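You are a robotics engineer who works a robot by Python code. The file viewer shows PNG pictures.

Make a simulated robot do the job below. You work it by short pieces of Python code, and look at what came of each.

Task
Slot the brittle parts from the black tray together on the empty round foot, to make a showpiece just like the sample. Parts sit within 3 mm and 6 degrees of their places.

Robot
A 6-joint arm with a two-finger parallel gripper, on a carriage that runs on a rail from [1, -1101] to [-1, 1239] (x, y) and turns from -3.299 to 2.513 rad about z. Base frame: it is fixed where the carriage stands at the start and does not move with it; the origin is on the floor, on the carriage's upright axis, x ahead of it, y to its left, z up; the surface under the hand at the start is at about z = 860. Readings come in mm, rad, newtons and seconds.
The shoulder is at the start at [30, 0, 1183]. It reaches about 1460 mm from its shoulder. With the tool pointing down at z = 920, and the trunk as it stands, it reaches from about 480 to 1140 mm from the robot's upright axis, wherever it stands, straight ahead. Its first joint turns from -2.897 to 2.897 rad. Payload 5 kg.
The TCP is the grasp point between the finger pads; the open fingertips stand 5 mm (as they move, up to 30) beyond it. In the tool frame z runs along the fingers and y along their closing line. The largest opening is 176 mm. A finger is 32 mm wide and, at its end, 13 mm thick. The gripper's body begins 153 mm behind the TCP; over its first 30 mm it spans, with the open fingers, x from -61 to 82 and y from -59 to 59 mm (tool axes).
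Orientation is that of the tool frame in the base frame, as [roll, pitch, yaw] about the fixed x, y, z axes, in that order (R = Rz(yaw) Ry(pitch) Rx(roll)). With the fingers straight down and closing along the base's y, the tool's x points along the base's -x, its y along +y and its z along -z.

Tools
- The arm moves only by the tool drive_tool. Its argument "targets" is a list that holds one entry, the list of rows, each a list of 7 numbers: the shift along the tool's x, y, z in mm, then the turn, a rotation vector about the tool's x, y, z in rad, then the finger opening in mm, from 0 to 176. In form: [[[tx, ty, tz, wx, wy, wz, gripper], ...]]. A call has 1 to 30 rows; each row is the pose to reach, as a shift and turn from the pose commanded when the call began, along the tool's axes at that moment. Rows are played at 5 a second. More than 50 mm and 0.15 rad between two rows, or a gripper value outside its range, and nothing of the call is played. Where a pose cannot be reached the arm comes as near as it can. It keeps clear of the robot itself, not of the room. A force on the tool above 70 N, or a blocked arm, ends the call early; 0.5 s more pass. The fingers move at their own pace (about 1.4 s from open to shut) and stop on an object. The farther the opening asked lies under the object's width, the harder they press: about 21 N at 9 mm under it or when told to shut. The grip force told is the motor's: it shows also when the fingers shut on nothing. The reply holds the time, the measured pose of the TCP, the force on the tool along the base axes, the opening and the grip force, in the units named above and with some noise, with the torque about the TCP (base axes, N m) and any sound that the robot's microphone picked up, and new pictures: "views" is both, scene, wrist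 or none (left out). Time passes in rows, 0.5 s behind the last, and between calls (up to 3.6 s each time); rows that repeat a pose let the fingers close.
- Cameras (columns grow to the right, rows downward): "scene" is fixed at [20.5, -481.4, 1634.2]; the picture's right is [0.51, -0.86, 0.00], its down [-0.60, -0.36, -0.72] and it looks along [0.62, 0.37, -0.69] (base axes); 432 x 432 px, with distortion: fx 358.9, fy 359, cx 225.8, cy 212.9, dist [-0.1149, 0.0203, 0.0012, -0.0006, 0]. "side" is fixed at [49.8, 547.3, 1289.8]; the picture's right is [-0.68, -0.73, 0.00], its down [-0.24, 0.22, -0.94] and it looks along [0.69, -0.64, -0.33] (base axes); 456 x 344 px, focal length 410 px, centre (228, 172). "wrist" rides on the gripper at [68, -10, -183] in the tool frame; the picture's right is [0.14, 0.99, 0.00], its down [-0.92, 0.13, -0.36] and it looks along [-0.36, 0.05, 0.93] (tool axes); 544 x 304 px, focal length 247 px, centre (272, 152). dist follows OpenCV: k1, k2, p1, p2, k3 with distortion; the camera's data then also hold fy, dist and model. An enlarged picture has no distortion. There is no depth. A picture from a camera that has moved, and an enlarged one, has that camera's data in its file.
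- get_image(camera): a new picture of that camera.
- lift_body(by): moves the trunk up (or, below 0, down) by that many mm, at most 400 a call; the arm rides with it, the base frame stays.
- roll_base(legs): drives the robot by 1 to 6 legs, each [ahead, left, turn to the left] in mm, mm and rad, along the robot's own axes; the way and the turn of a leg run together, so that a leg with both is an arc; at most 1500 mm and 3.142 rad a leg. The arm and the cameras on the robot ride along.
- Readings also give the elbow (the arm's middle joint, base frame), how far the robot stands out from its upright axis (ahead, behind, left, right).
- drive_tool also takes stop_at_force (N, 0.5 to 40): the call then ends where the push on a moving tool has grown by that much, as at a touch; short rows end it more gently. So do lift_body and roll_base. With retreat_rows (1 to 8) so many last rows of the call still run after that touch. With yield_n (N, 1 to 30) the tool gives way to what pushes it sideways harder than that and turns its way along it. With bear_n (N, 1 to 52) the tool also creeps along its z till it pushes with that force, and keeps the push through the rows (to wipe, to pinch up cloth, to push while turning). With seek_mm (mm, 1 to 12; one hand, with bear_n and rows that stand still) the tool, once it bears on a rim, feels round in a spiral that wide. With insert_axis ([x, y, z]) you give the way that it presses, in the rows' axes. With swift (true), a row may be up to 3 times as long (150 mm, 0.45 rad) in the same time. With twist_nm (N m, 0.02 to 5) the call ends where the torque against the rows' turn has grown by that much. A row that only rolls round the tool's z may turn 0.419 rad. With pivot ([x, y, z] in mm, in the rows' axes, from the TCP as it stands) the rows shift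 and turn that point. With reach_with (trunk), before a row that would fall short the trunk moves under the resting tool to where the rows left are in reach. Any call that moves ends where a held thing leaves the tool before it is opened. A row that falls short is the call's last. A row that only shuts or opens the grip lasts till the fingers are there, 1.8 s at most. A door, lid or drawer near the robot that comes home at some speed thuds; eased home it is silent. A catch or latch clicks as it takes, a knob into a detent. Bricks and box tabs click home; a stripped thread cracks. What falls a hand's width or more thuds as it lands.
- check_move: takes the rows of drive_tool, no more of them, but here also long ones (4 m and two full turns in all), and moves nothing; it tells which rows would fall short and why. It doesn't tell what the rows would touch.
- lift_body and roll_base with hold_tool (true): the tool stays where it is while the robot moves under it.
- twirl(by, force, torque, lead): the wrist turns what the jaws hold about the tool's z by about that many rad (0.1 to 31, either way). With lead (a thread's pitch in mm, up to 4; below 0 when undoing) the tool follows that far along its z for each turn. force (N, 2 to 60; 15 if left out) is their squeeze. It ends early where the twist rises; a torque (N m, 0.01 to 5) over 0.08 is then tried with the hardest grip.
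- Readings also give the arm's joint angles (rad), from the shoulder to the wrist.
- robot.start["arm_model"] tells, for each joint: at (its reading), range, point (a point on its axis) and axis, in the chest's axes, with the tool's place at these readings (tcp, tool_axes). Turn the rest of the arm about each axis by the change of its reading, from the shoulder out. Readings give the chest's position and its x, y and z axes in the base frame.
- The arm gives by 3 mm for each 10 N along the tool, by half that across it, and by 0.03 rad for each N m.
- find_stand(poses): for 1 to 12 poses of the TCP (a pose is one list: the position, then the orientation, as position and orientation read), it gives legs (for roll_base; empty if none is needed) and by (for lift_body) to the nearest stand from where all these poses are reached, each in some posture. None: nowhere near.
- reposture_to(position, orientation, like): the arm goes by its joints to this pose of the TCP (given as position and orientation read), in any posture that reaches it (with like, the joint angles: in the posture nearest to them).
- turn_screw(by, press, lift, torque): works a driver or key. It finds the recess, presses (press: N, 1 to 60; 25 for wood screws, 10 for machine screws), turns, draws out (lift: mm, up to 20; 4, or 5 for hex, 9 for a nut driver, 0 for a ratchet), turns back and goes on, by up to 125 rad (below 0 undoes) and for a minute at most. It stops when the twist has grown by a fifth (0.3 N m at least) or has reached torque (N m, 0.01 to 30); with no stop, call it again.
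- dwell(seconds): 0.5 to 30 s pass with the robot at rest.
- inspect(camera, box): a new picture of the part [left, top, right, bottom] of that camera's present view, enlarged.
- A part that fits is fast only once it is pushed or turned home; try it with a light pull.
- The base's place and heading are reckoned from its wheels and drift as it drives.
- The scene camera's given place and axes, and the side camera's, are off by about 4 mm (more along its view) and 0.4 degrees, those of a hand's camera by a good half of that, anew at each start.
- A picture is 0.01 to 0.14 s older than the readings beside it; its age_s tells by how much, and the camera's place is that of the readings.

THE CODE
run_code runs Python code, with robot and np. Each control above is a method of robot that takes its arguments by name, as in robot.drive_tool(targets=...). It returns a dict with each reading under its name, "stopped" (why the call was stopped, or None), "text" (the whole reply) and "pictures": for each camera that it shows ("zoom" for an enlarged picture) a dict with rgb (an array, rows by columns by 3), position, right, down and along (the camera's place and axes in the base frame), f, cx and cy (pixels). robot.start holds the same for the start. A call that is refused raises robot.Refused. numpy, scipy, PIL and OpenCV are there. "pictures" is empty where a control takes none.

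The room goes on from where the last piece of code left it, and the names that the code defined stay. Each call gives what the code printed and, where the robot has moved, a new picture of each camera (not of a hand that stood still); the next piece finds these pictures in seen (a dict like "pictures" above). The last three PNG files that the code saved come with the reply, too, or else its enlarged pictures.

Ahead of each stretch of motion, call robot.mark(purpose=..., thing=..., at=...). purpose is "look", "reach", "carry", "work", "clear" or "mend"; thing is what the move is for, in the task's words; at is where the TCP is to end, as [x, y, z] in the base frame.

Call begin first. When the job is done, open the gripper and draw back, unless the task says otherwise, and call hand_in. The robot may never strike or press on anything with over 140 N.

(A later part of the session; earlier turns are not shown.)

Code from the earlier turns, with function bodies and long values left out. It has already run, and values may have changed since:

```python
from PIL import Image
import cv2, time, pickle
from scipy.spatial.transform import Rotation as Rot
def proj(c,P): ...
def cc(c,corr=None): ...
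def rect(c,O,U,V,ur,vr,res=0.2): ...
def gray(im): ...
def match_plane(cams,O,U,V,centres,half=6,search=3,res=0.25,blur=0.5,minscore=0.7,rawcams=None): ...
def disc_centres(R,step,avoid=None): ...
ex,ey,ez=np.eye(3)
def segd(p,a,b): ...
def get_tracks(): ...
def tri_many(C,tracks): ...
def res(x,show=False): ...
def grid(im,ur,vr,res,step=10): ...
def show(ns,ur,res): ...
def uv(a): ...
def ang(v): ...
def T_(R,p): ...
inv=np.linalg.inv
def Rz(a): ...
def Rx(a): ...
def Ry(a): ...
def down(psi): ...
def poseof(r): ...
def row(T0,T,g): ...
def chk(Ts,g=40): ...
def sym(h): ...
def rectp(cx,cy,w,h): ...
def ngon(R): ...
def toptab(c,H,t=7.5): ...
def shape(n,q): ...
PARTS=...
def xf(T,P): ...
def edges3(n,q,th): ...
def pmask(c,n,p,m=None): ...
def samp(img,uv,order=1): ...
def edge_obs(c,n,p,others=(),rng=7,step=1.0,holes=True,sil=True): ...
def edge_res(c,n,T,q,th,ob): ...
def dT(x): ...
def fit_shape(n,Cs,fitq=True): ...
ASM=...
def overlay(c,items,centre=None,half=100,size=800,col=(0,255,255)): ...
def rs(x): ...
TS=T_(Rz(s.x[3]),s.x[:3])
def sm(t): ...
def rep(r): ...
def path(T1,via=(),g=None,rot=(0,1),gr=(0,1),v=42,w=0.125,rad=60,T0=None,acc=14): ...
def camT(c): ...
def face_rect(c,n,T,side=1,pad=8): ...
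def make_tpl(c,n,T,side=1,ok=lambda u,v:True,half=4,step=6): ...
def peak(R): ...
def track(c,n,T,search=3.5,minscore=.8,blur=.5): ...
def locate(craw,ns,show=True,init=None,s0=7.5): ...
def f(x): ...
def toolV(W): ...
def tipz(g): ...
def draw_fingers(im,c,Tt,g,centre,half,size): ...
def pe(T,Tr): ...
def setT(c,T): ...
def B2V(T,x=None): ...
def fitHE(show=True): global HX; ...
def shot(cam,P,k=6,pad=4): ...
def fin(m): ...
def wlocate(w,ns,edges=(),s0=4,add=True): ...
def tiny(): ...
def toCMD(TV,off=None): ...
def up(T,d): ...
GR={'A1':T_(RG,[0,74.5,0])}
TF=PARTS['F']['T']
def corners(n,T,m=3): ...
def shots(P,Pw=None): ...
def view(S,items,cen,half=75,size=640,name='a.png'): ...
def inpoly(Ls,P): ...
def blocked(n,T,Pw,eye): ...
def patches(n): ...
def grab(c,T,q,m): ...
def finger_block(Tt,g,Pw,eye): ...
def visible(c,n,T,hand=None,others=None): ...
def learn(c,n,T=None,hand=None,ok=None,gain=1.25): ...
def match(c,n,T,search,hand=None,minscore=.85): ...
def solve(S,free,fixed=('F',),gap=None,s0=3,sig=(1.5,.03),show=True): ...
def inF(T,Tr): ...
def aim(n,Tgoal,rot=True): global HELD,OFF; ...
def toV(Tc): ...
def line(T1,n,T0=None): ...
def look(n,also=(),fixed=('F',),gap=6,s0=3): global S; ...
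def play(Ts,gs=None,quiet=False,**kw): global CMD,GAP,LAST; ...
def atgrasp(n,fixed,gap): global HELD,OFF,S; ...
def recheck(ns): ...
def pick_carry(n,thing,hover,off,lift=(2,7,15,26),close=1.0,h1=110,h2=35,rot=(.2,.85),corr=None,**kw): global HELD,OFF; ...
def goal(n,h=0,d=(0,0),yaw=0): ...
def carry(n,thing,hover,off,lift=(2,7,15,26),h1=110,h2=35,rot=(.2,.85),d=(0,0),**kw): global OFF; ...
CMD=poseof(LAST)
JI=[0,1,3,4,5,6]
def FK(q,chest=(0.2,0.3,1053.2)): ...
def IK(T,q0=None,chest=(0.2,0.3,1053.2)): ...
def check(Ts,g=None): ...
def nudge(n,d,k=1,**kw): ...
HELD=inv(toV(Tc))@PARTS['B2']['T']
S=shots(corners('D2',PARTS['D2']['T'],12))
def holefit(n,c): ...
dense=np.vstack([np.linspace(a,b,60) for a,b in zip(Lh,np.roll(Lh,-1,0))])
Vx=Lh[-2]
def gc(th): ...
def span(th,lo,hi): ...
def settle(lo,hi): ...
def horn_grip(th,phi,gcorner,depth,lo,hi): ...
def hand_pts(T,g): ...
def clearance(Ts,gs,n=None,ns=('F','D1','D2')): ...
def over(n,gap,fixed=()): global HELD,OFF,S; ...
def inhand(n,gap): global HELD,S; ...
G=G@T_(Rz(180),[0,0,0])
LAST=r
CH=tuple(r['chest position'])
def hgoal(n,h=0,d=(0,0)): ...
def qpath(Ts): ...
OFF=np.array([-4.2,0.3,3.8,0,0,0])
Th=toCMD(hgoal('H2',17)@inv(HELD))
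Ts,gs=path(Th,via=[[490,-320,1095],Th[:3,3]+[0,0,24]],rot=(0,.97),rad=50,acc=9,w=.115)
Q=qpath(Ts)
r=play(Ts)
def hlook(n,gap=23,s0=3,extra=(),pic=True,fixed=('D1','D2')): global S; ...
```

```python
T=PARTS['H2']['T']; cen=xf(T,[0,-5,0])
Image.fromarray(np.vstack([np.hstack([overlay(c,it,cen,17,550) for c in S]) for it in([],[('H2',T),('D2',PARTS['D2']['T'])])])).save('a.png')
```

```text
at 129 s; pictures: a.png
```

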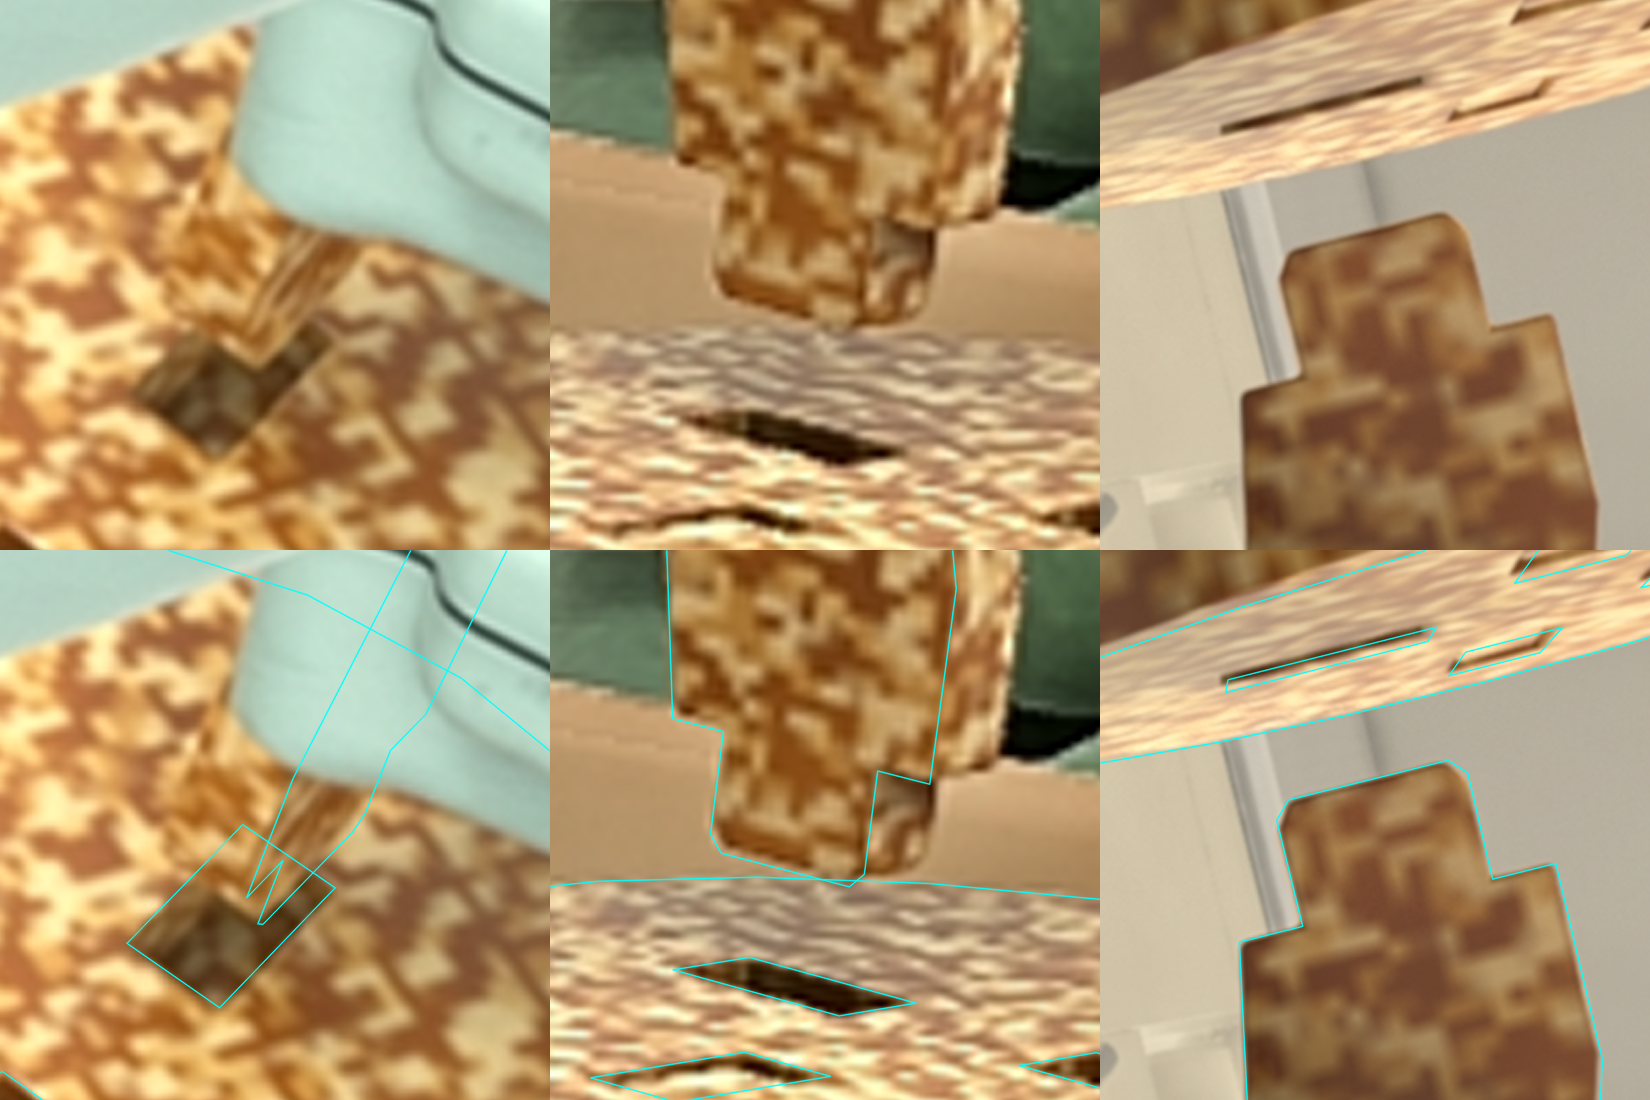

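```python
T=PARTS['H2']['T'].copy(); T[:3,3]+=TF[:3,:3]@[-.15,.3,.4]
def wire(c,n,T,cen,half,size):
    im=overlay(c,[],cen,half,size); u=proj(c,cen)[0]; s=size/2/(half*c['f']/((cen-c['position'])@c['along'])); p=PARTS[n]
    for a,b,li,side in edges3(n,p['q'],p['th']):
        P=xf(T,np.linspace(a,b,max(2,int(np.linalg.norm(b-a)/.6)))); d=c['position']-P
        for q in ((proj(c,P)-u)*s+size/2-.5)[~blocked(n,T,P+.5*d/np.linalg.norm(d,axis=1)[:,None],c['position'])]: cv2.circle(im,(int(q[0]*16),int(q[1]*16)),20,(0,255,255),-1,cv2.LINE_AA,4)
    return im
Image.fromarray(np.hstack([wire(c,'H2',T,xf(T,[0,3,0]),h,700) for c,h in zip(S[:2],(16,20))])).save('a.png')
```

```text
at 129 s; pictures: a.png
```

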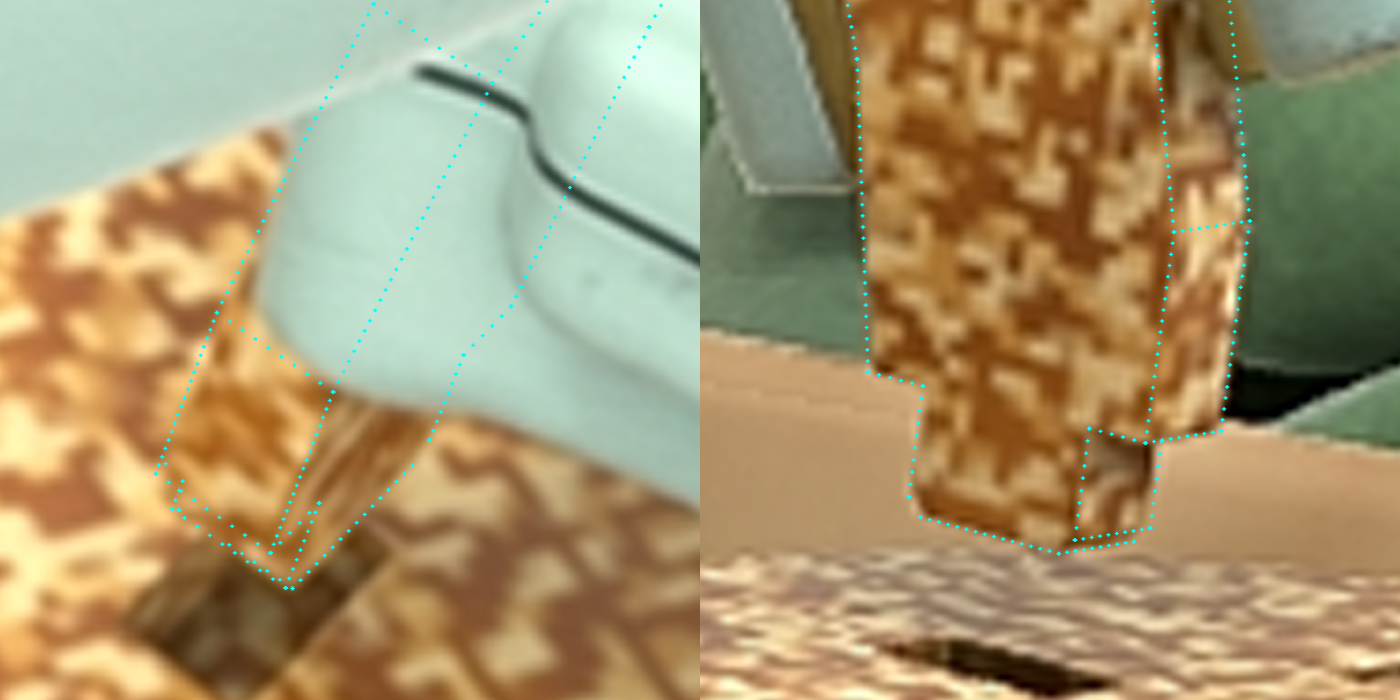

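```python
PARTS['H2']['T']=T
print(learn(S[1],'H2',ok=lambda q:q['n'][2]<0 and q['c'][1]<38,gain=9))
q=dict(c=np.array([-10.03,4.8,0]),u=ey,v=ez,n=-ex,hu=3.6,hv=2.4,w=1.5); q['g']=grab(S[0],T,q,0); PARTS['H2']['pat'].append(q)
_fb=finger_block
def finger_block(Tt,g,Pw,eye): return _fb(Tt,g,Pw,eye) if np.linalg.norm(eye-Tt[:3,3])<250 else np.zeros(len(Pw),bool)
r=nudge('H2',(.35,.15,-6.4),4,stop_at_force=3); hlook('H2',pic=False)
```

```text
35
{'clock': 130.4, 'position': [526.5, -500.3, 1065.0], 'orientation': [2.041, 1.14, -2.87], 'force': [-1.0, 0.1, 0.8], 'ft_torque': [-0.03, -0.01, 0.02], 'finger_gap': 23.0, 'grasp_force': 11.7, 'stopped': None} []
  err [-0.07 -0.54 -0.04  0.1   0.17  0.06] None [1.075, 1.061, 0.0, 1.353, 0.703, 1.957, -2.3] 4
scene/H2:2(0.59) scene/D1:35(0.14) scene/D2:57(0.09) side/H2:38(0.07) side/D2:64(0.23) wrist/H2:20(0.48) wrist/D1:9(0.25) wrist/D2:3(0.71)
H2 tab vs hole [ 0.62  1.79  9.88  0.32  0.36 -0.01] by hand [ 0.56  1.65 10.23  0.03  0.27 -0.11]
D2 vs place [ 0.9  -0.54  0.68 -0.19  0.08 -0.05]
moved vs expected [0.77 1.93 0.68 0.2  0.15 0.08]  slip [ 0.27 -0.2   0.15 -0.21 -0.24  0.04]  off [-3.16  1.34  3.07  0.41  0.2   0.33]
at 130 s; pictures: scene, wrist, side, t.png
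```

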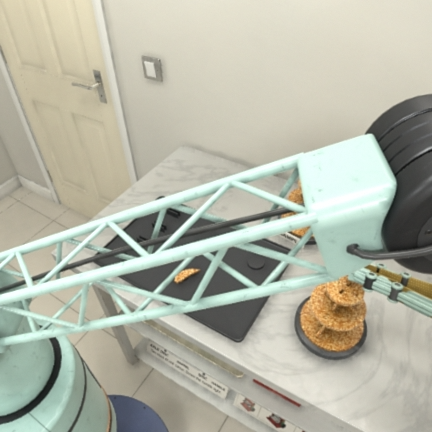

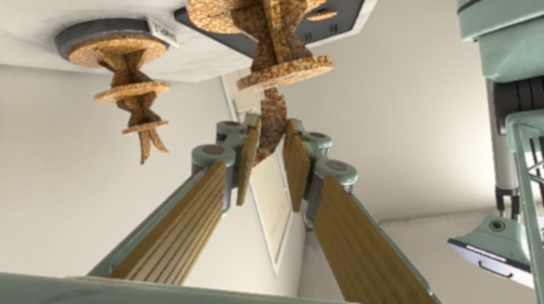

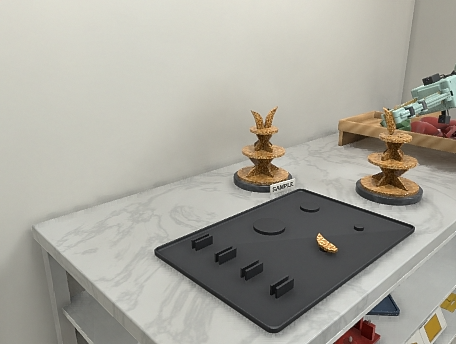

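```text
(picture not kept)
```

```python
r=nudge('H2',(-.35,-.85,-1.1),2); hlook('H2',pic=False)
```

```text
{'clock': 131.0, 'position': [527.8, -501.6, 1064.3], 'orientation': [2.039, 1.141, -2.869], 'force': [0.8, -0.5, -0.5], 'ft_torque': [0.06, 0.01, -0.03], 'finger_gap': 23.0, 'grasp_force': 11.3, 'stopped': None} []
  err [ 1.8  -1.11  0.36  0.16  0.13  0.22] None [1.077, 1.065, 0.0, 1.349, 0.703, 1.958, -2.3] 2
scene/H2:2(0.58) scene/D1:35(0.13) scene/D2:54(0.09) side/H2:38(0.05) side/D2:63(0.21) wrist/H2:16(0.56) wrist/D1:12(0.19) wrist/D2:3(2.14)
H2 tab vs hole [0.63 0.06 8.71 0.15 0.25 0.12] by hand [ 0.62 -0.22  8.68  0.21  0.32 -0.09]
D2 vs place [ 0.9  -0.54  0.68 -0.18  0.07 -0.05]
moved vs expected [ 0.34 -0.85 -0.07 -0.16 -0.12  0.13]  slip [-0.09  0.    0.27 -0.16  0.13 -0.1 ]  off [-3.19  0.22  3.02  0.29  0.18  0.25]
at 131 s; pictures: scene, wrist, side, t.png
```

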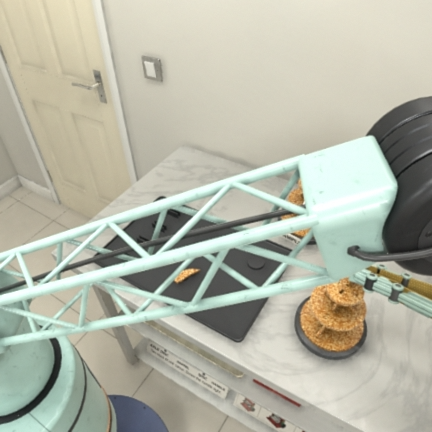

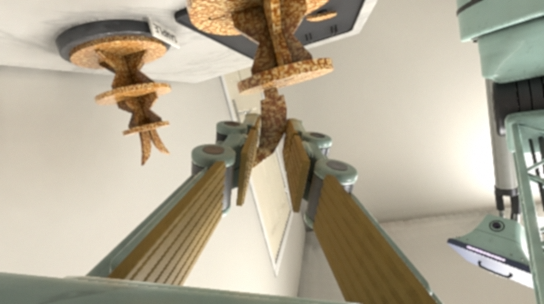

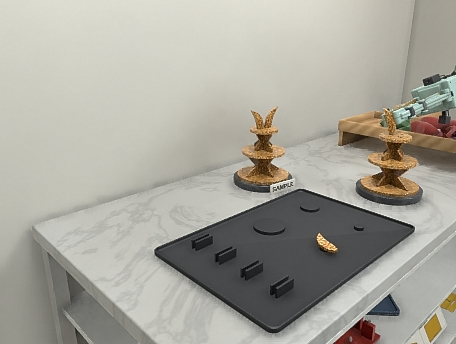

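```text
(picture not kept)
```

```python
r=nudge('H2',(-.1,.05,-3.0),2,stop_at_force=2.8); hlook('H2',pic=False)
```

```text
{'clock': 131.8, 'position': [525.5, -500.9, 1062.4], 'orientation': [2.039, 1.141, -2.869], 'force': [0.1, -0.6, -0.3], 'ft_torque': [0.0, 0.01, 0.03], 'finger_gap': 23.0, 'grasp_force': 11.1, 'stopped': None} []
  err [-0.42 -0.49  1.46  0.16  0.13  0.22] None [1.077, 1.066, 0.0, 1.349, 0.702, 1.957, -2.302] 2
scene/H2:3(0.70) scene/D1:38(0.09) scene/D2:52(0.15) side/H2:38(0.06) side/D2:63(0.20) wrist/H2:20(0.48) wrist/D1:17(0.20) wrist/D2:3(5.36)
H2 tab vs hole [ 0.1   0.04  6.4  -0.31  0.18  0.04] by hand [ 0.05  0.1   6.45 -0.08  0.39  0.08]
D2 vs place [ 0.91 -0.62  0.62 -0.1   0.02 -0.06]
moved vs expected [-0.44 -0.1   0.65 -0.39 -0.11 -0.1 ]  slip [ 0.04 -0.04 -0.03  0.17  0.2  -0.17]  off [-3.59  0.35  3.76  0.17  0.32  0.19]
at 132 s; pictures: scene, wrist, side, t.png
```

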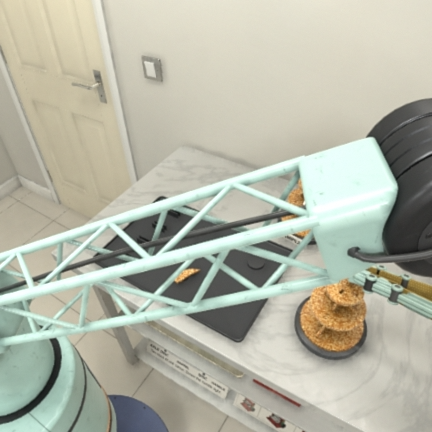

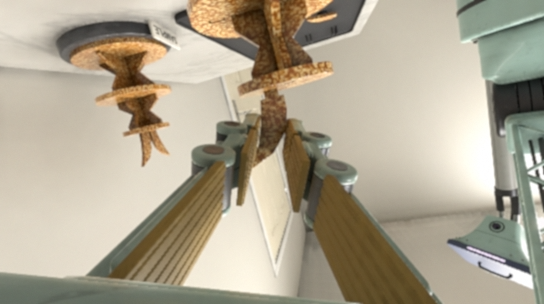

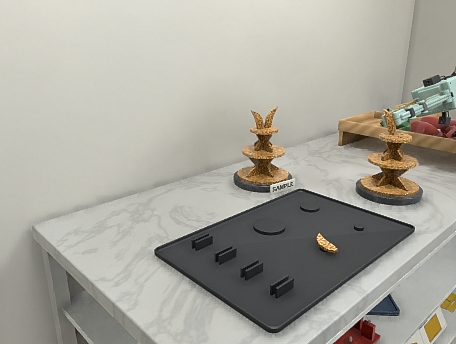

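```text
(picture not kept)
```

```python
r=nudge('H2',(0,0,-6.9),6,stop_at_force=2.8); hlook('H2')
```

```text
{'clock': 133.8, 'position': [526.9, -500.9, 1055.9], 'orientation': [2.039, 1.141, -2.869], 'force': [0.3, 0.4, 1.4], 'ft_torque': [0.06, 0.02, 0.02], 'finger_gap': 23.0, 'grasp_force': 11.0, 'stopped': "stopped in row 6: the force on the tool changed by as much as was asked; the commanded pose now lies on the row's line, as far along as the tool got"} []
  err [ 0.98 -0.49  1.51  0.16  0.13  0.22] None [1.077, 1.073, 0.0, 1.349, 0.7, 1.951, -2.307] 6
scene/H2:2(0.54) scene/D1:38(0.11) scene/D2:44(0.12) side/H2:36(0.06) side/D2:56(0.22) wrist/H2:15(0.55) wrist/D1:22(0.19) wrist/D2:3(3.40)
H2 tab vs hole [-0.25  0.26  0.14  0.04  0.32 -0.3 ] by hand [-0.2   0.19  0.09 -0.37  0.1  -0.27]
D2 vs place [ 1.02 -0.66  0.59  0.    0.11  0.25]
moved vs expected [-0.21  0.2   0.24  0.46  0.22 -0.03]  slip [-0.04  0.04  0.02 -0.17 -0.4   0.18]  off [-3.73  0.54  3.93  0.21  0.3   0.2 ]
at 134 s; pictures: scene, wrist, side, t.png, a.png
```

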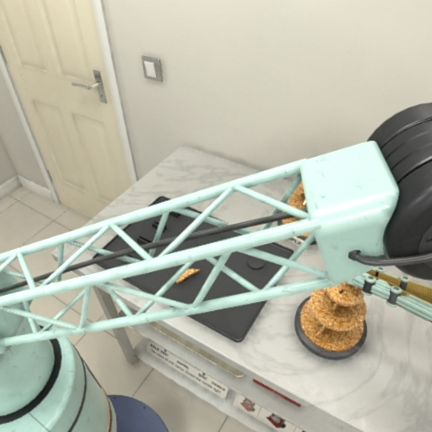

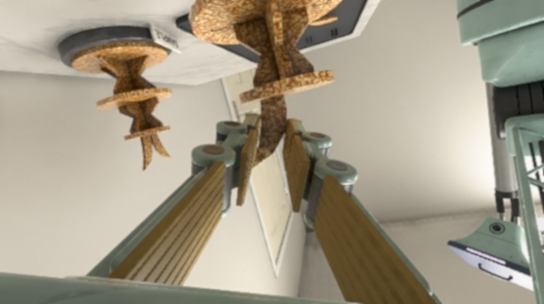

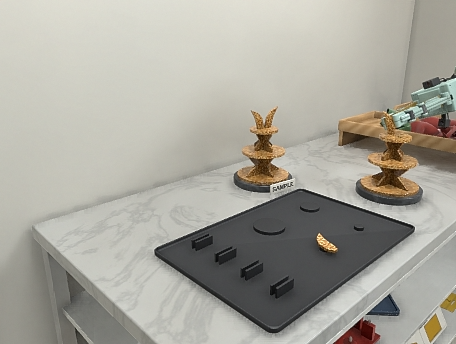

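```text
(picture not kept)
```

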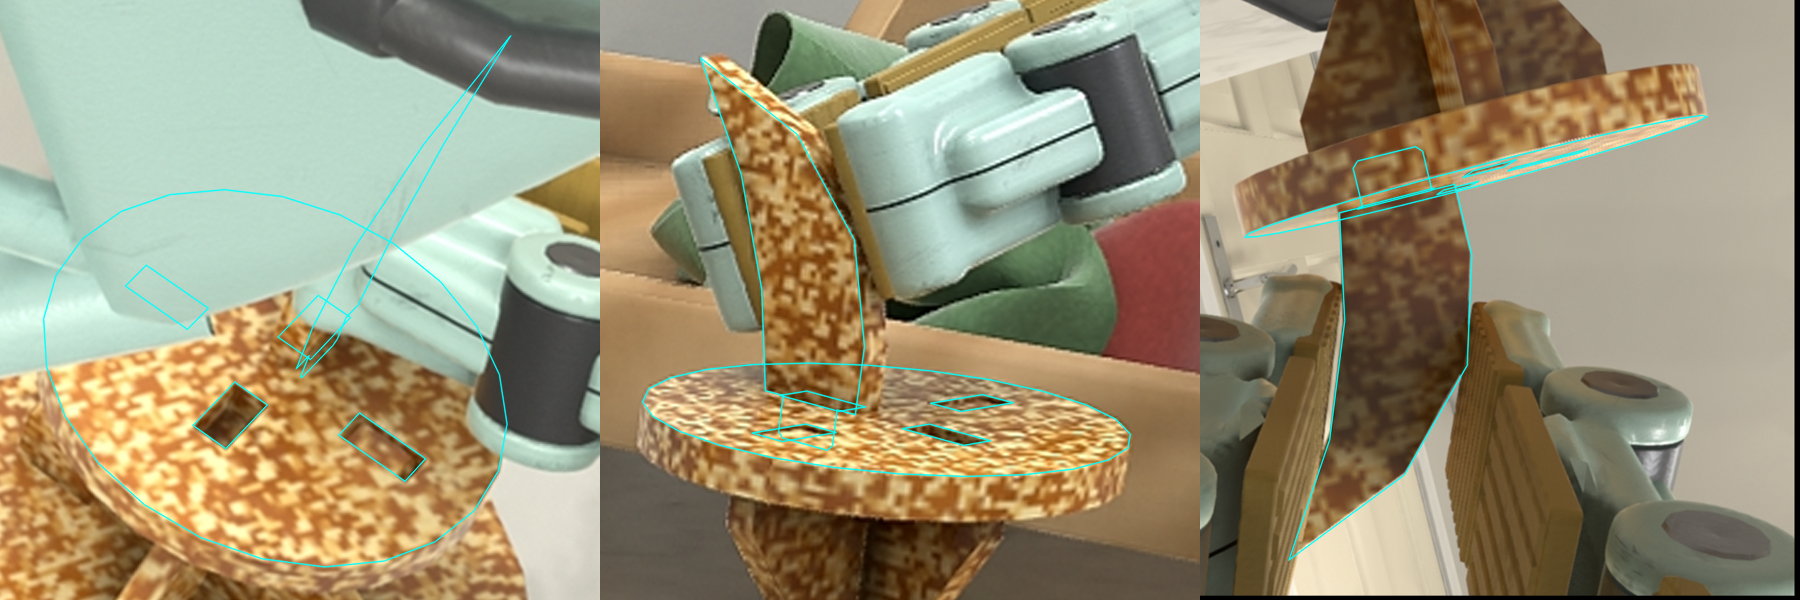

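```python
th=settle(-4.5,27.5); G,wH1=horn_grip(th,10,26.4,10.0,-4.5,27.5); G[:2,3]+=1.5*gc(th)[1]; G=G@T_(Rz(180),[0,0,0])
for roll in(-2,0,2):
    G2=G@T_(np.eye(3),[0,0,25])@T_(Rx(roll),[0,0,0])@T_(np.eye(3),[0,0,-25]); q=IK(PARTS['H1']['T']@G2,np.array([.2,.5,2.4,0,.3,-2.9]),CH); print(roll,q)
    if abs(q[3])<.06: GR['H1']=G2
print(th,wH1,[(xf(GR['H1'],[x,0,28])[:2]-Vx)@gc(th)[0] for x in(-16,16)],xf(GR['H1'],[[-16,11,28],[-16,-11,28],[16,0,28]]))
OFFP=OFF.copy(); OFF1=np.array([-4.2,-.3,4.8,0,0,0]); Tg=toCMD(PARTS['H1']['T']@GR['H1'],OFF1); Ta=up(Tg,20)
pre=[CMD@T_(np.eye(3),[-d*.15,0,-d]) for d in(2,7,14,22)]
qa=qpath(pre)[-1]; qb=IK(Ta,np.array([.2,.5,2.4,0,.3,-2.9]),CH); print(qa,qb)
def jointish(Ts,T0,T1,qa,qb,fr):
    e0=Rot.from_matrix(T0[:3,:3]@FK(qa,CH)[:3,:3].T).as_rotvec(); e1=Rot.from_matrix(T1[:3,:3]@FK(qb,CH)[:3,:3].T).as_rotvec()
    return [T_(Rot.from_rotvec(e0*(1-f)+e1*f).as_matrix()@FK(qa+f*(qb-qa),CH)[:3,:3],T[:3,3]) for T,f in zip(Ts,fr)]
Ts,gs=path(Ta,via=[pre[-1][:3,3]+[-8,-22,25],[505,-510,1165],[490,-330,1130],Ta[:3,3]+[8,-20,90]],T0=pre[-1],g=36,gr=(.4,.7),rot=(0,.9),rad=40,acc=8,w=.11)
def clearance2(Ts,gs,n=None):
    out=[]; Hp=xf(PARTS['H2']['T'],np.c_[dense[::6],np.zeros(len(dense[::6]))])
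    for T,g in zip(Ts,np.broadcast_to(gs,len(Ts))):
        P=hand_pts(toV(T),g)
        if n: P=np.vstack([P,xf(toV(T)@HELD,np.c_[dense[::6],np.zeros(len(dense[::6]))])])
        out.append(np.linalg.norm(P[:,None]-Hp,axis=2).min())
    return np.round(out)
A=pre+Ts; print(len(A),check(A)); Q=qpath(A); print(Q[::3],Q.max(0),Q.min(0)); print(clearance(A,29)); print(clearance2(A,29))
```

```text
-2 [ 0.22  0.58  2.42  0.01  0.32 -2.94]
0 [ 0.24  0.58  2.42  0.11  0.31 -3.06]
2 [ 0.27  0.58  2.43  0.21  0.31 -3.18]
24.799999999999947 22.282404132412008 [np.float64(-5.113530751056606), np.float64(26.40031734533405)] [[14.38 15.54 -1.06]
 [-5.63 24.64 -1.82]
 [17.59 48.7  -7.  ]]
[ 1.09  1.09  1.3   0.7   1.98 -2.29] [ 0.22  0.55  2.41  0.01  0.36 -2.94]
31 would fall short: row 7, 8, 9, 22, 23 (row 7: joint 5 at its end (1 is at the shoulder); short by 11.0 mm and 0.017 rad; another posture of the arm reaches the last pose; with reach_with the robot looks for a place from which the rows are in reach)
[[ 1.08  1.07  1.35  0.7   1.95 -2.31]
 [ 1.09  1.09  1.3   0.7   1.98 -2.29]
 [ 1.1   1.06  1.26  0.69  2.03 -2.28]
 [ 1.04  0.91  1.36  0.56  2.01 -2.44]
 [ 0.93  0.8   1.52  0.41  1.83 -2.68]
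 [ 0.82  0.68  1.67  0.3   1.62 -2.86]
 [ 0.7   0.57  1.84  0.21  1.37 -2.99]
 [ 0.56  0.47  2.03  0.13  1.08 -3.06]
 [ 0.36  0.4   2.25  0.04  0.73 -3.03]
 [ 0.23  0.49  2.38  0.    0.45 -2.94]
 [ 0.22  0.55  2.41  0.01  0.36 -2.94]] [ 1.1   1.09  2.41  0.7   2.04 -2.27] [ 0.22  0.4   1.26 -0.    0.36 -3.07]
[  4.   6.   9.  14.  17.  27.  44.  68.  97. 108. 104. 101. 102. 107. 114. 119. 125. 129. 133. 139. 147. 159. 175. 194. 218. 241. 247. 244. 243. 241. 240.]
[  4.   4.   6.  14.  17.  25.  33.  35.  49.  62.  63.  68.  81.  92. 100.  95.  96. 104. 106. 112. 124. 143. 166. 195. 230. 264. 277. 279. 281. 282. 283.]
at 134 s; pictures: scene, wrist, side
```

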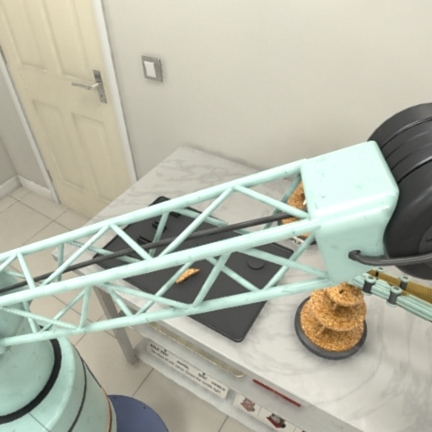

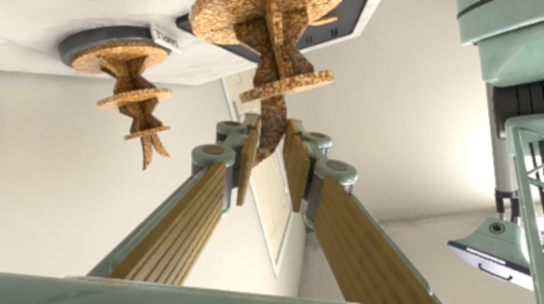

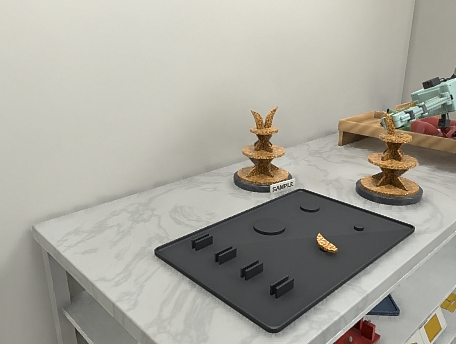

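```python
from scipy.special import comb
def jpath(T0,T1,Qc,v=42,w=.125,acc=8):
    Qc=np.array(Qc); u=np.linspace(0,1,300); n=len(Qc)-1
    bez=lambda t:sum(comb(n,i)*t**i*(1-t)**(n-i)*Qc[i] for i in range(n+1))
    D=[FK(bez(t),CH) for t in u]
    ds=np.array([max(np.linalg.norm(e[:3]),np.radians(np.linalg.norm(e[3:]))*v/w) for e in(pe(b,a) for a,b in zip(D,D[1:]))]); S_=np.r_[0,np.cumsum(ds)]; Sm=(S_[1:]+S_[:-1])/2
    t=np.r_[0,np.cumsum(ds/np.minimum(v,np.sqrt(2*acc*np.minimum(Sm,S_[-1]-Sm))))]; k=int(np.ceil(t[-1]))
    return [FK(bez(a),CH) for a in np.interp(np.arange(1,k)/k*t[-1],t,u)]+[T1.copy()]
def toward(q,T,dp,dq5=0):
    q2=q.copy(); q2[4]+=dq5; R=FK(q2,CH)[:3,:3]; return IK(T_(R,T[:3,3]+dp),q2,CH)
q1=toward(qa,pre[-1],[-35,-35,130],-.35); q2=toward(qb,Ta,[10,-10,170])
Ts=jpath(pre[-1],Ta,[qa,q1,q2,qb])
A=pre+Ts; print(len(A),check(A)); Q=qpath(A); print(Q.max(0),Q.min(0)); print(clearance(A,29)); print(clearance2(A,29)); print(np.array([T[:3,3] for T in A[3::2]]).round().tolist())
```

```text
27 every row is in reach
[ 1.09  1.09  2.41  0.7   1.98 -2.28] [ 0.22  0.48  1.3   0.01  0.36 -2.94]
[  4.   6.   9.  14.  18.  29.  41.  50.  56.  63.  75.  89. 103. 117. 132. 135. 139. 147. 158. 173. 189. 208. 224. 237. 242. 241. 240.]
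[  4.   4.   6.  14.  15.  17.  13.   3.  14.  36.  62.  83.  72.  75.  91. 104. 120. 140. 161. 184. 208. 232. 255. 272. 280. 283. 283.]
[[524.0, -521.0, 1062.0], [522.0, -523.0, 1079.0], [531.0, -498.0, 1103.0], [547.0, -434.0, 1109.0], [552.0, -368.0, 1099.0], [548.0, -309.0, 1082.0], [538.0, -259.0, 1064.0], [525.0, -215.0, 1044.0], [511.0, -176.0, 1021.0], [495.0, -138.0, 992.0], [479.0, -107.0, 954.0], [470.0, -97.0, 923.0]]
at 134 s; pictures: scene, wrist, side
```

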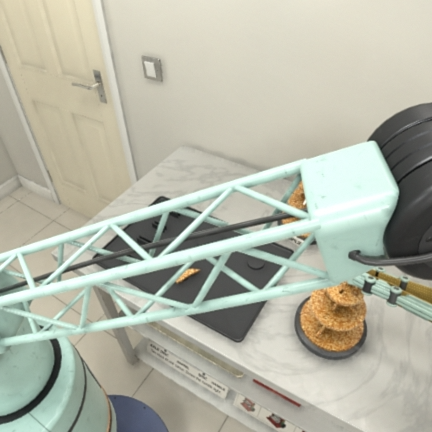

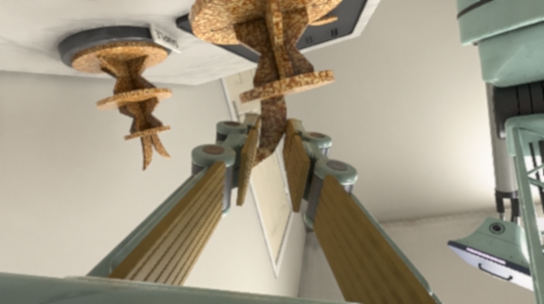

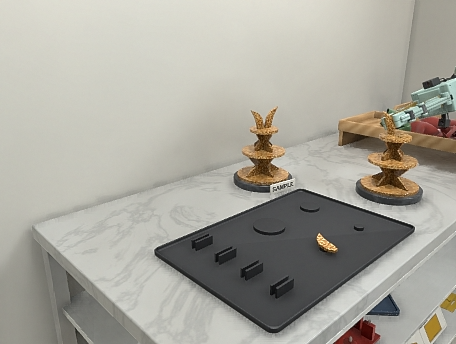

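```python
q1=toward(qa,pre[-1],[-25,-45,75],-.22); q1b=toward(qa,pre[-1],[-70,-10,190],-.55); q2=toward(qb,Ta,[10,-10,130])
Ts=jpath(pre[-1],Ta,[qa,q1,q1b,q2,qb])
A=pre+Ts; t=check(A); print(len(A),t); Q=qpath(A); print(Q.max(0),Q.min(0)); print(clearance(A,29)); c2=clearance2(A,29); print(c2); print(np.array([T[:3,3] for T in A[3::2]]).round().tolist())
if t.startswith('every') and c2[6:].min()>28 and len(A)<=30:
    robot.mark(purpose='clear',thing='first horn',at=pre[-1][:3,3].tolist())
    r=play([CMD],29.5)
    r=play(pre[:3])
    robot.mark(purpose='reach',thing='second horn',at=Tg[:3,3].tolist())
    r=play(A[3:],np.interp(np.arange(len(A)-3),[10,12],[29.5,37]))
    S2=recheck(['D1','D2','H2']); over('H1',37)
```

```text
28 every row is in reach
[ 1.11  1.09  2.41  0.7   1.98 -2.27] [ 0.22  0.48  1.3   0.01  0.36 -2.94]
[  4.   6.   9.  14.  18.  28.  46.  65.  77.  81.  77.  77.  85.  99. 113. 127. 140. 139. 142. 150. 162. 179. 197. 216. 231. 240. 241. 240.]
[  4.   4.   6.  14.  16.  23.  34.  39.  33.  29.  44.  58.  83.  97.  91.  96. 111. 121. 136. 154. 175. 199. 224. 247. 266. 278. 283. 283.]
[[524.0, -521.0, 1062.0], [520.0, -530.0, 1077.0], [513.0, -531.0, 1117.0], [523.0, -480.0, 1137.0], [533.0, -411.0, 1123.0], [534.0, -348.0, 1100.0], [528.0, -294.0, 1075.0], [519.0, -246.0, 1050.0], [509.0, -203.0, 1024.0], [497.0, -163.0, 998.0], [484.0, -126.0, 967.0], [473.0, -101.0, 935.0], [469.0, -97.0, 918.0]]
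{'clock': 134.6, 'position': [526.2, -501.5, 1054.5], 'orientation': [2.048, 1.143, -2.863], 'force': [0.3, 0.9, 0.2], 'ft_torque': [0.03, 0.03, 0.06], 'finger_gap': 29.8, 'grasp_force': 0.0, 'stopped': None} []
  err [ 0.28 -1.09  0.11 -0.01 -0.04  0.1 ] [0.16, 0.16, 1.09] [1.077, 1.073, 0.0, 1.351, 0.7, 1.948, -2.311] 1
{'clock': 135.6, 'position': [523.3, -513.6, 1060.6], 'orientation': [2.053, 1.141, -2.859], 'force': [0.2, 0.0, 0.0], 'ft_torque': [0.0, -0.03, 0.01], 'finger_gap': 29.1, 'grasp_force': 0.1, 'stopped': None} []
  err [-1.23  0.13  1.64 -0.16  0.04  0.07] None [1.084, 1.08, 0.0, 1.314, 0.698, 1.972, -2.295] 3
{'clock': 141.1, 'position': [467.7, -98.2, 918.9], 'orientation': [3.107, 0.172, -0.432], 'force': [0.5, -0.4, -0.2], 'ft_torque': [0.02, 0.04, 0.03], 'finger_gap': 36.6, 'grasp_force': 0.0, 'stopped': None} []
  err [-1.02 -1.6   0.96 -0.04 -0.14  0.05] None [0.222, 0.552, 0.0, 2.409, 0.0, 0.356, -2.936] 25
scene/D1:81(0.17) scene/D2:68(0.11) scene/H2:14(0.59) side/D1:81(0.19) side/D2:60(0.21) side/H2:40(0.06)
D1 vs place [ 0.41  0.38  0.23  0.02  0.03 -0.07]
D2 vs place [ 1.03 -0.61  0.58 -0.05  0.04  0.27]
H2 vs place [ 0.81 -0.27  0.74  0.01  0.37  0.28]
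wrist/H1:36(0.17)
off [-3.62 -1.56  4.97 -0.15 -0.18  0.15] tool vs wanted [ 0.58 -1.26 20.17 -0.15 -0.18  0.15]
tip corners in part [[18.91 49.39 13.22]
 [ 5.75 20.73 18.65]]
at 141 s; pictures: scene, wrist, side, t.png, a.png
```

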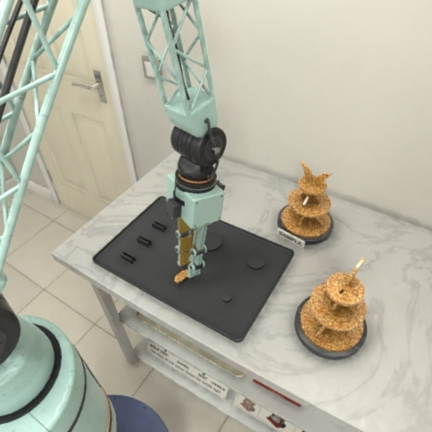

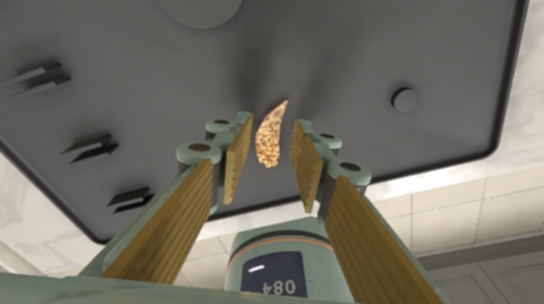

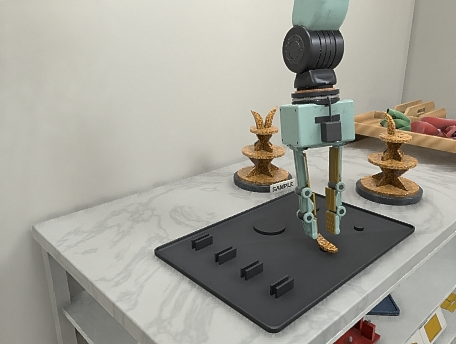

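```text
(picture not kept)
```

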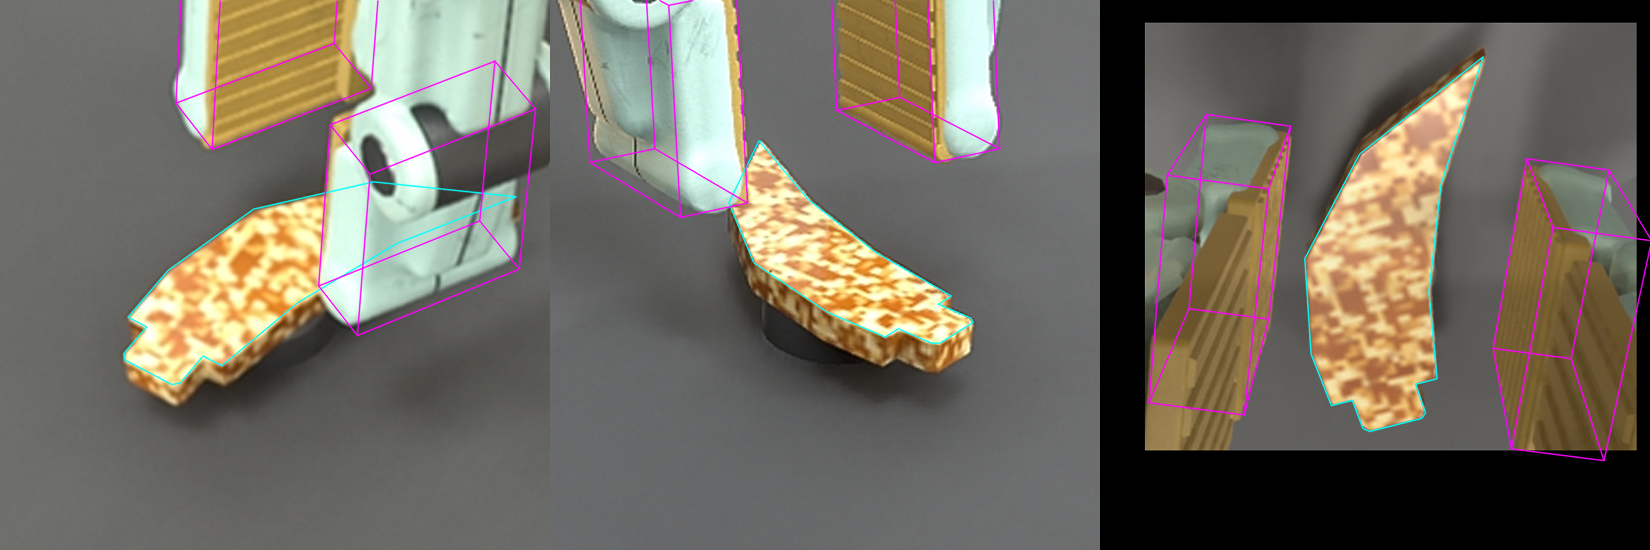

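```python
T1=CMD.copy(); T1[:3,3]+=[-.45,.6,-20.0]
r=play(line(T1,5),32,stop_at_force=4); over('H1',32)
def gripinfo():
    Tp=inv(HELD); x=Tp[:3,1]; t=np.degrees(np.arctan2(-x[1]*np.sign(x[0]),abs(x[0]))); g,c=gc(t); P=xf(Tp,[[-16,11,28],[-16,-11,28],[16,0,28]])
    print('theta',round(t,1),'s',(Vx-P[:2,:2])@g,'depth',3-P[:,2],'centre off',P[2,:2]@c-np.mean(span(t,-4.5,27.5)))
gripinfo()
```

```text
{'clock': 142.5, 'position': [466.6, -96.8, 898.8], 'orientation': [3.107, 0.172, -0.432], 'force': [-0.1, -0.1, -0.4], 'ft_torque': [-0.01, -0.01, -0.01], 'finger_gap': 32.3, 'grasp_force': 0.0, 'stopped': None} []
  err [-1.67 -0.8   0.86 -0.04 -0.14  0.05] None [0.218, 0.592, 0.0, 2.417, 0.002, 0.309, -2.934] 5
wrist/H1:36(0.20)
off [-3.75 -0.6   4.02 -0.19 -0.15  0.15] tool vs wanted [-0.    0.3  -0.78 -0.19 -0.15  0.15]
tip corners in part [[17.37 48.79 -7.74]
 [ 4.21 20.13 -2.3 ]]
theta 24.3 s [5.25 5.25] depth [ 4.9   5.7  10.74] centre off 1.4574489478665411
at 143 s; pictures: scene, wrist, side, a.png
```

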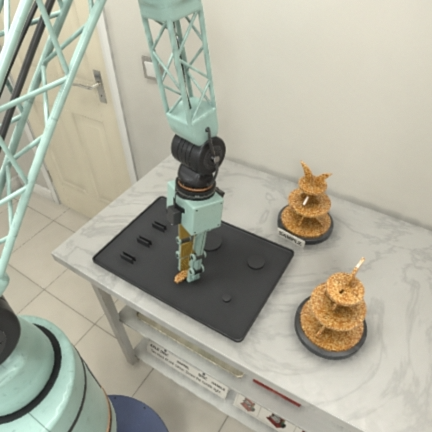

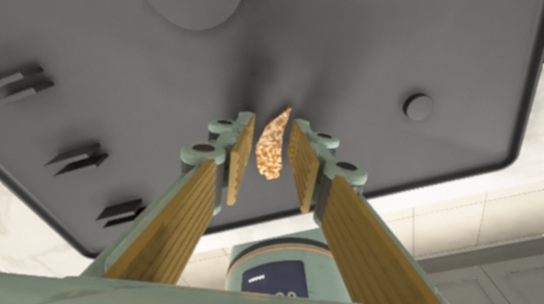

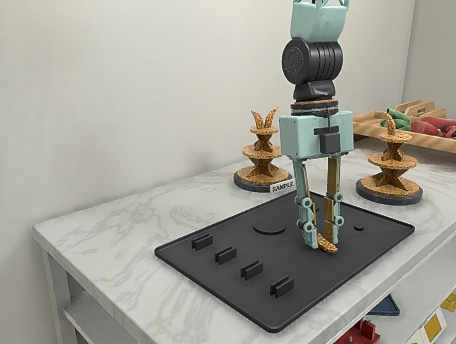

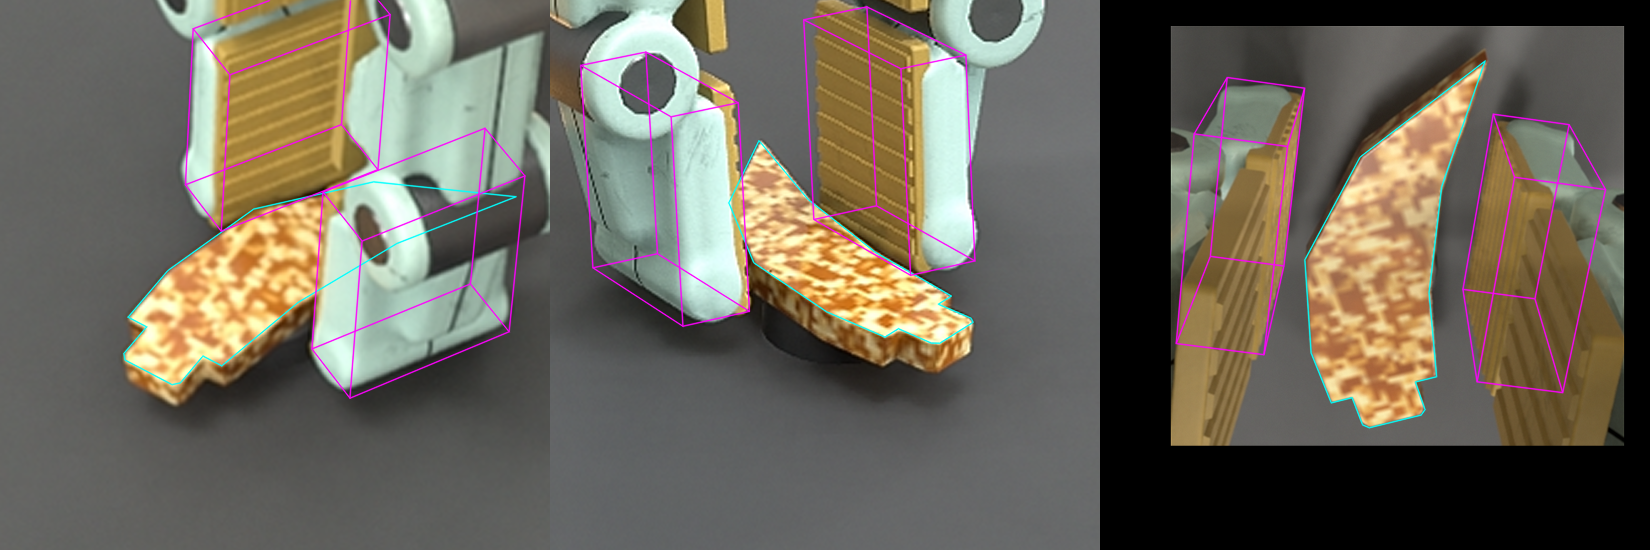

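```python
r=play([CMD],16.8); HELD[1,3]-=1.4*np.sign(HELD[1,0])*-1
inhand('H1',22.3); gripinfo(); print(pe(PARTS['H1']['T'],PARTS['H1']['T0']))
```

```text
{'clock': 143.3, 'position': [466.8, -96.9, 898.8], 'orientation': [3.107, 0.172, -0.432], 'force': [-0.4, -0.1, 0.4], 'ft_torque': [0.02, 0.0, 0.0], 'finger_gap': 22.6, 'grasp_force': 11.4, 'stopped': None} []
  err [-1.47 -0.9   0.86 -0.04 -0.14  0.05] [-0.14, -0.09, 0.29] [0.218, 0.592, 0.0, 2.417, 0.002, 0.309, -2.936] 1
scene/H1:28(0.17) side/H1:38(0.19) wrist/H1:36(0.24)
slip [-0.42  0.14 -0.08 -0.81 -0.03 -0.88] tip corners in part [[16.930600172838176, 49.53947012255185, -7.82807531604405], [3.324652334128171, 21.0852066046562, -2.421313710012708]]
theta 25.3 s [4.55 4.55] depth [ 5.15  5.7  10.83] centre off 0.39250556970250283
[-0.87 -1.38  0.18 -0.52  0.23  0.91]
at 143 s; pictures: scene, wrist, side, a.png
```

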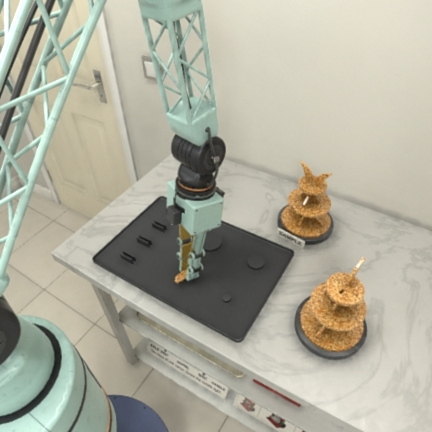

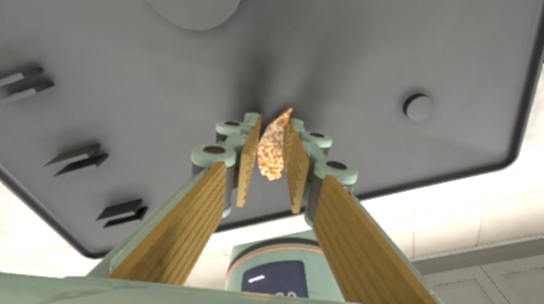

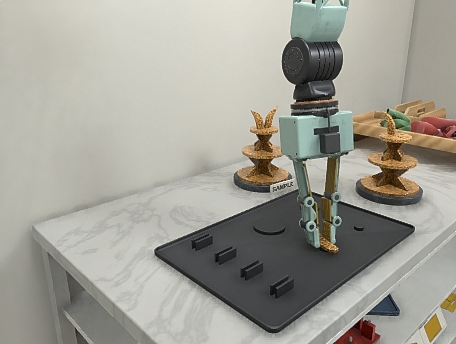

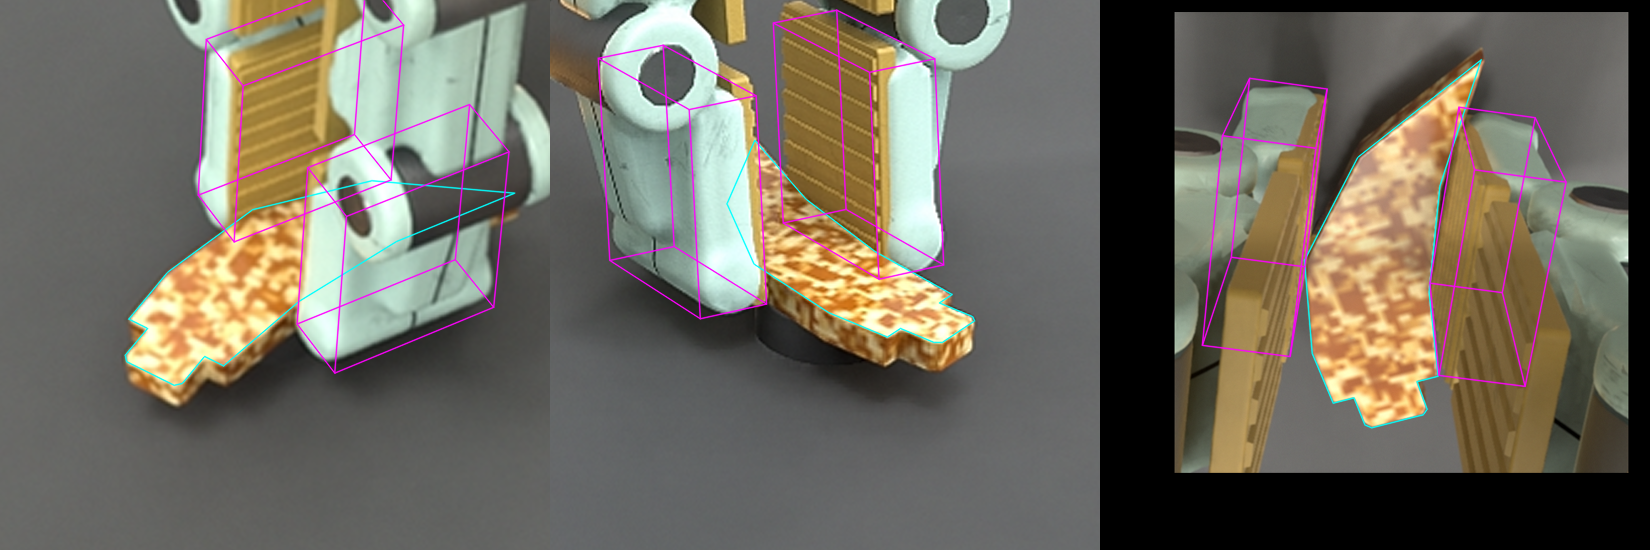

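```python
OFF=np.array([-3.7,0.8,4.0,0,0,0]); Th=toCMD(hgoal('H1',18,(-1,0))@inv(HELD)); Tp_=toCMD(hgoal('H1',42,(-14,28))@inv(HELD))
pre=[up(CMD,d) for d in(3,10,22)]; qa=qpath(pre)[-1]; qb=IK(Tp_,np.array([.22,.8,2.35,-1.57,1.44,.44]),CH); print(qa,qb,IK(toCMD(hgoal('H1')@inv(HELD)),qb,CH))
qh=IK(Th,qb,CH)
q1=toward(qa,pre[-1],[15,0,110]); q3=IK(toCMD(hgoal('H1',75,(-18,15))@inv(HELD)),qb,CH); q2=IK(toCMD(hgoal('H1',70,(-10,130))@inv(HELD)),qb,CH); q2=.75*q2+.25*q1
Ts=jpath(pre[-1],Th,[qa,q1,q2,q3,qh],w=.135,acc=7)
A=pre+Ts; t=check(A[:30]); print(len(A),t,check(A[len(A)%2+1::2]+[A[-1]])); Q=qpath(A); print(Q.max(0),Q.min(0)); print(clearance(A,22.6,'H1')); c2=clearance2(A,22.6,'H1'); print(c2); print(np.array([(toV(T)@HELD)[:3,3] for T in A[3::2]]).round().tolist())
print('to sample',min(np.linalg.norm(hand_pts(T,23)[:,:2]-TS[:2,3],axis=1).min() for T in Ts), max(np.radians(np.linalg.norm(pe(b,a)[3:])) for a,b in zip(A,A[1:])))
```

```text
[ 0.22  0.55  2.41  0.01  0.36 -2.94] [ 0.17  0.73  2.36 -1.52  1.41  0.4 ] [ 0.22  0.82  2.33 -1.58  1.41  0.45]
30 every row is in reach every row is in reach
[0.22 0.78 2.41 0.01 1.41 0.42] [ 0.15  0.49  2.33 -1.57  0.32 -2.94]
[235. 237. 242. 244. 247. 247. 246. 244. 242. 241. 240. 233. 225. 212. 196. 179. 165. 152. 136. 120. 107.  90.  75.  60.  43.  33.  30.  23.  14.  10.]
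[283. 284. 284. 284. 285. 284. 281. 277. 273. 271. 270. 271. 273. 268. 256. 239. 218. 198. 179. 161. 144. 128. 108.  87.  69.  54.  36.  20.  11.   9.]
[[425.0, -84.0, 907.0], [420.0, -85.0, 934.0], [398.0, -91.0, 955.0], [371.0, -112.0, 972.0], [352.0, -144.0, 985.0], [342.0, -182.0, 997.0], [342.0, -224.0, 1008.0], [351.0, -269.0, 1021.0], [369.0, -315.0, 1034.0], [395.0, -359.0, 1048.0], [429.0, -401.0, 1059.0], [463.0, -435.0, 1064.0], [487.0, -459.0, 1055.0], [492.0, -467.0, 1042.0]]
to sample 185.20486422639996 0.1339593963792117
at 143 s; pictures: scene, wrist, side
```

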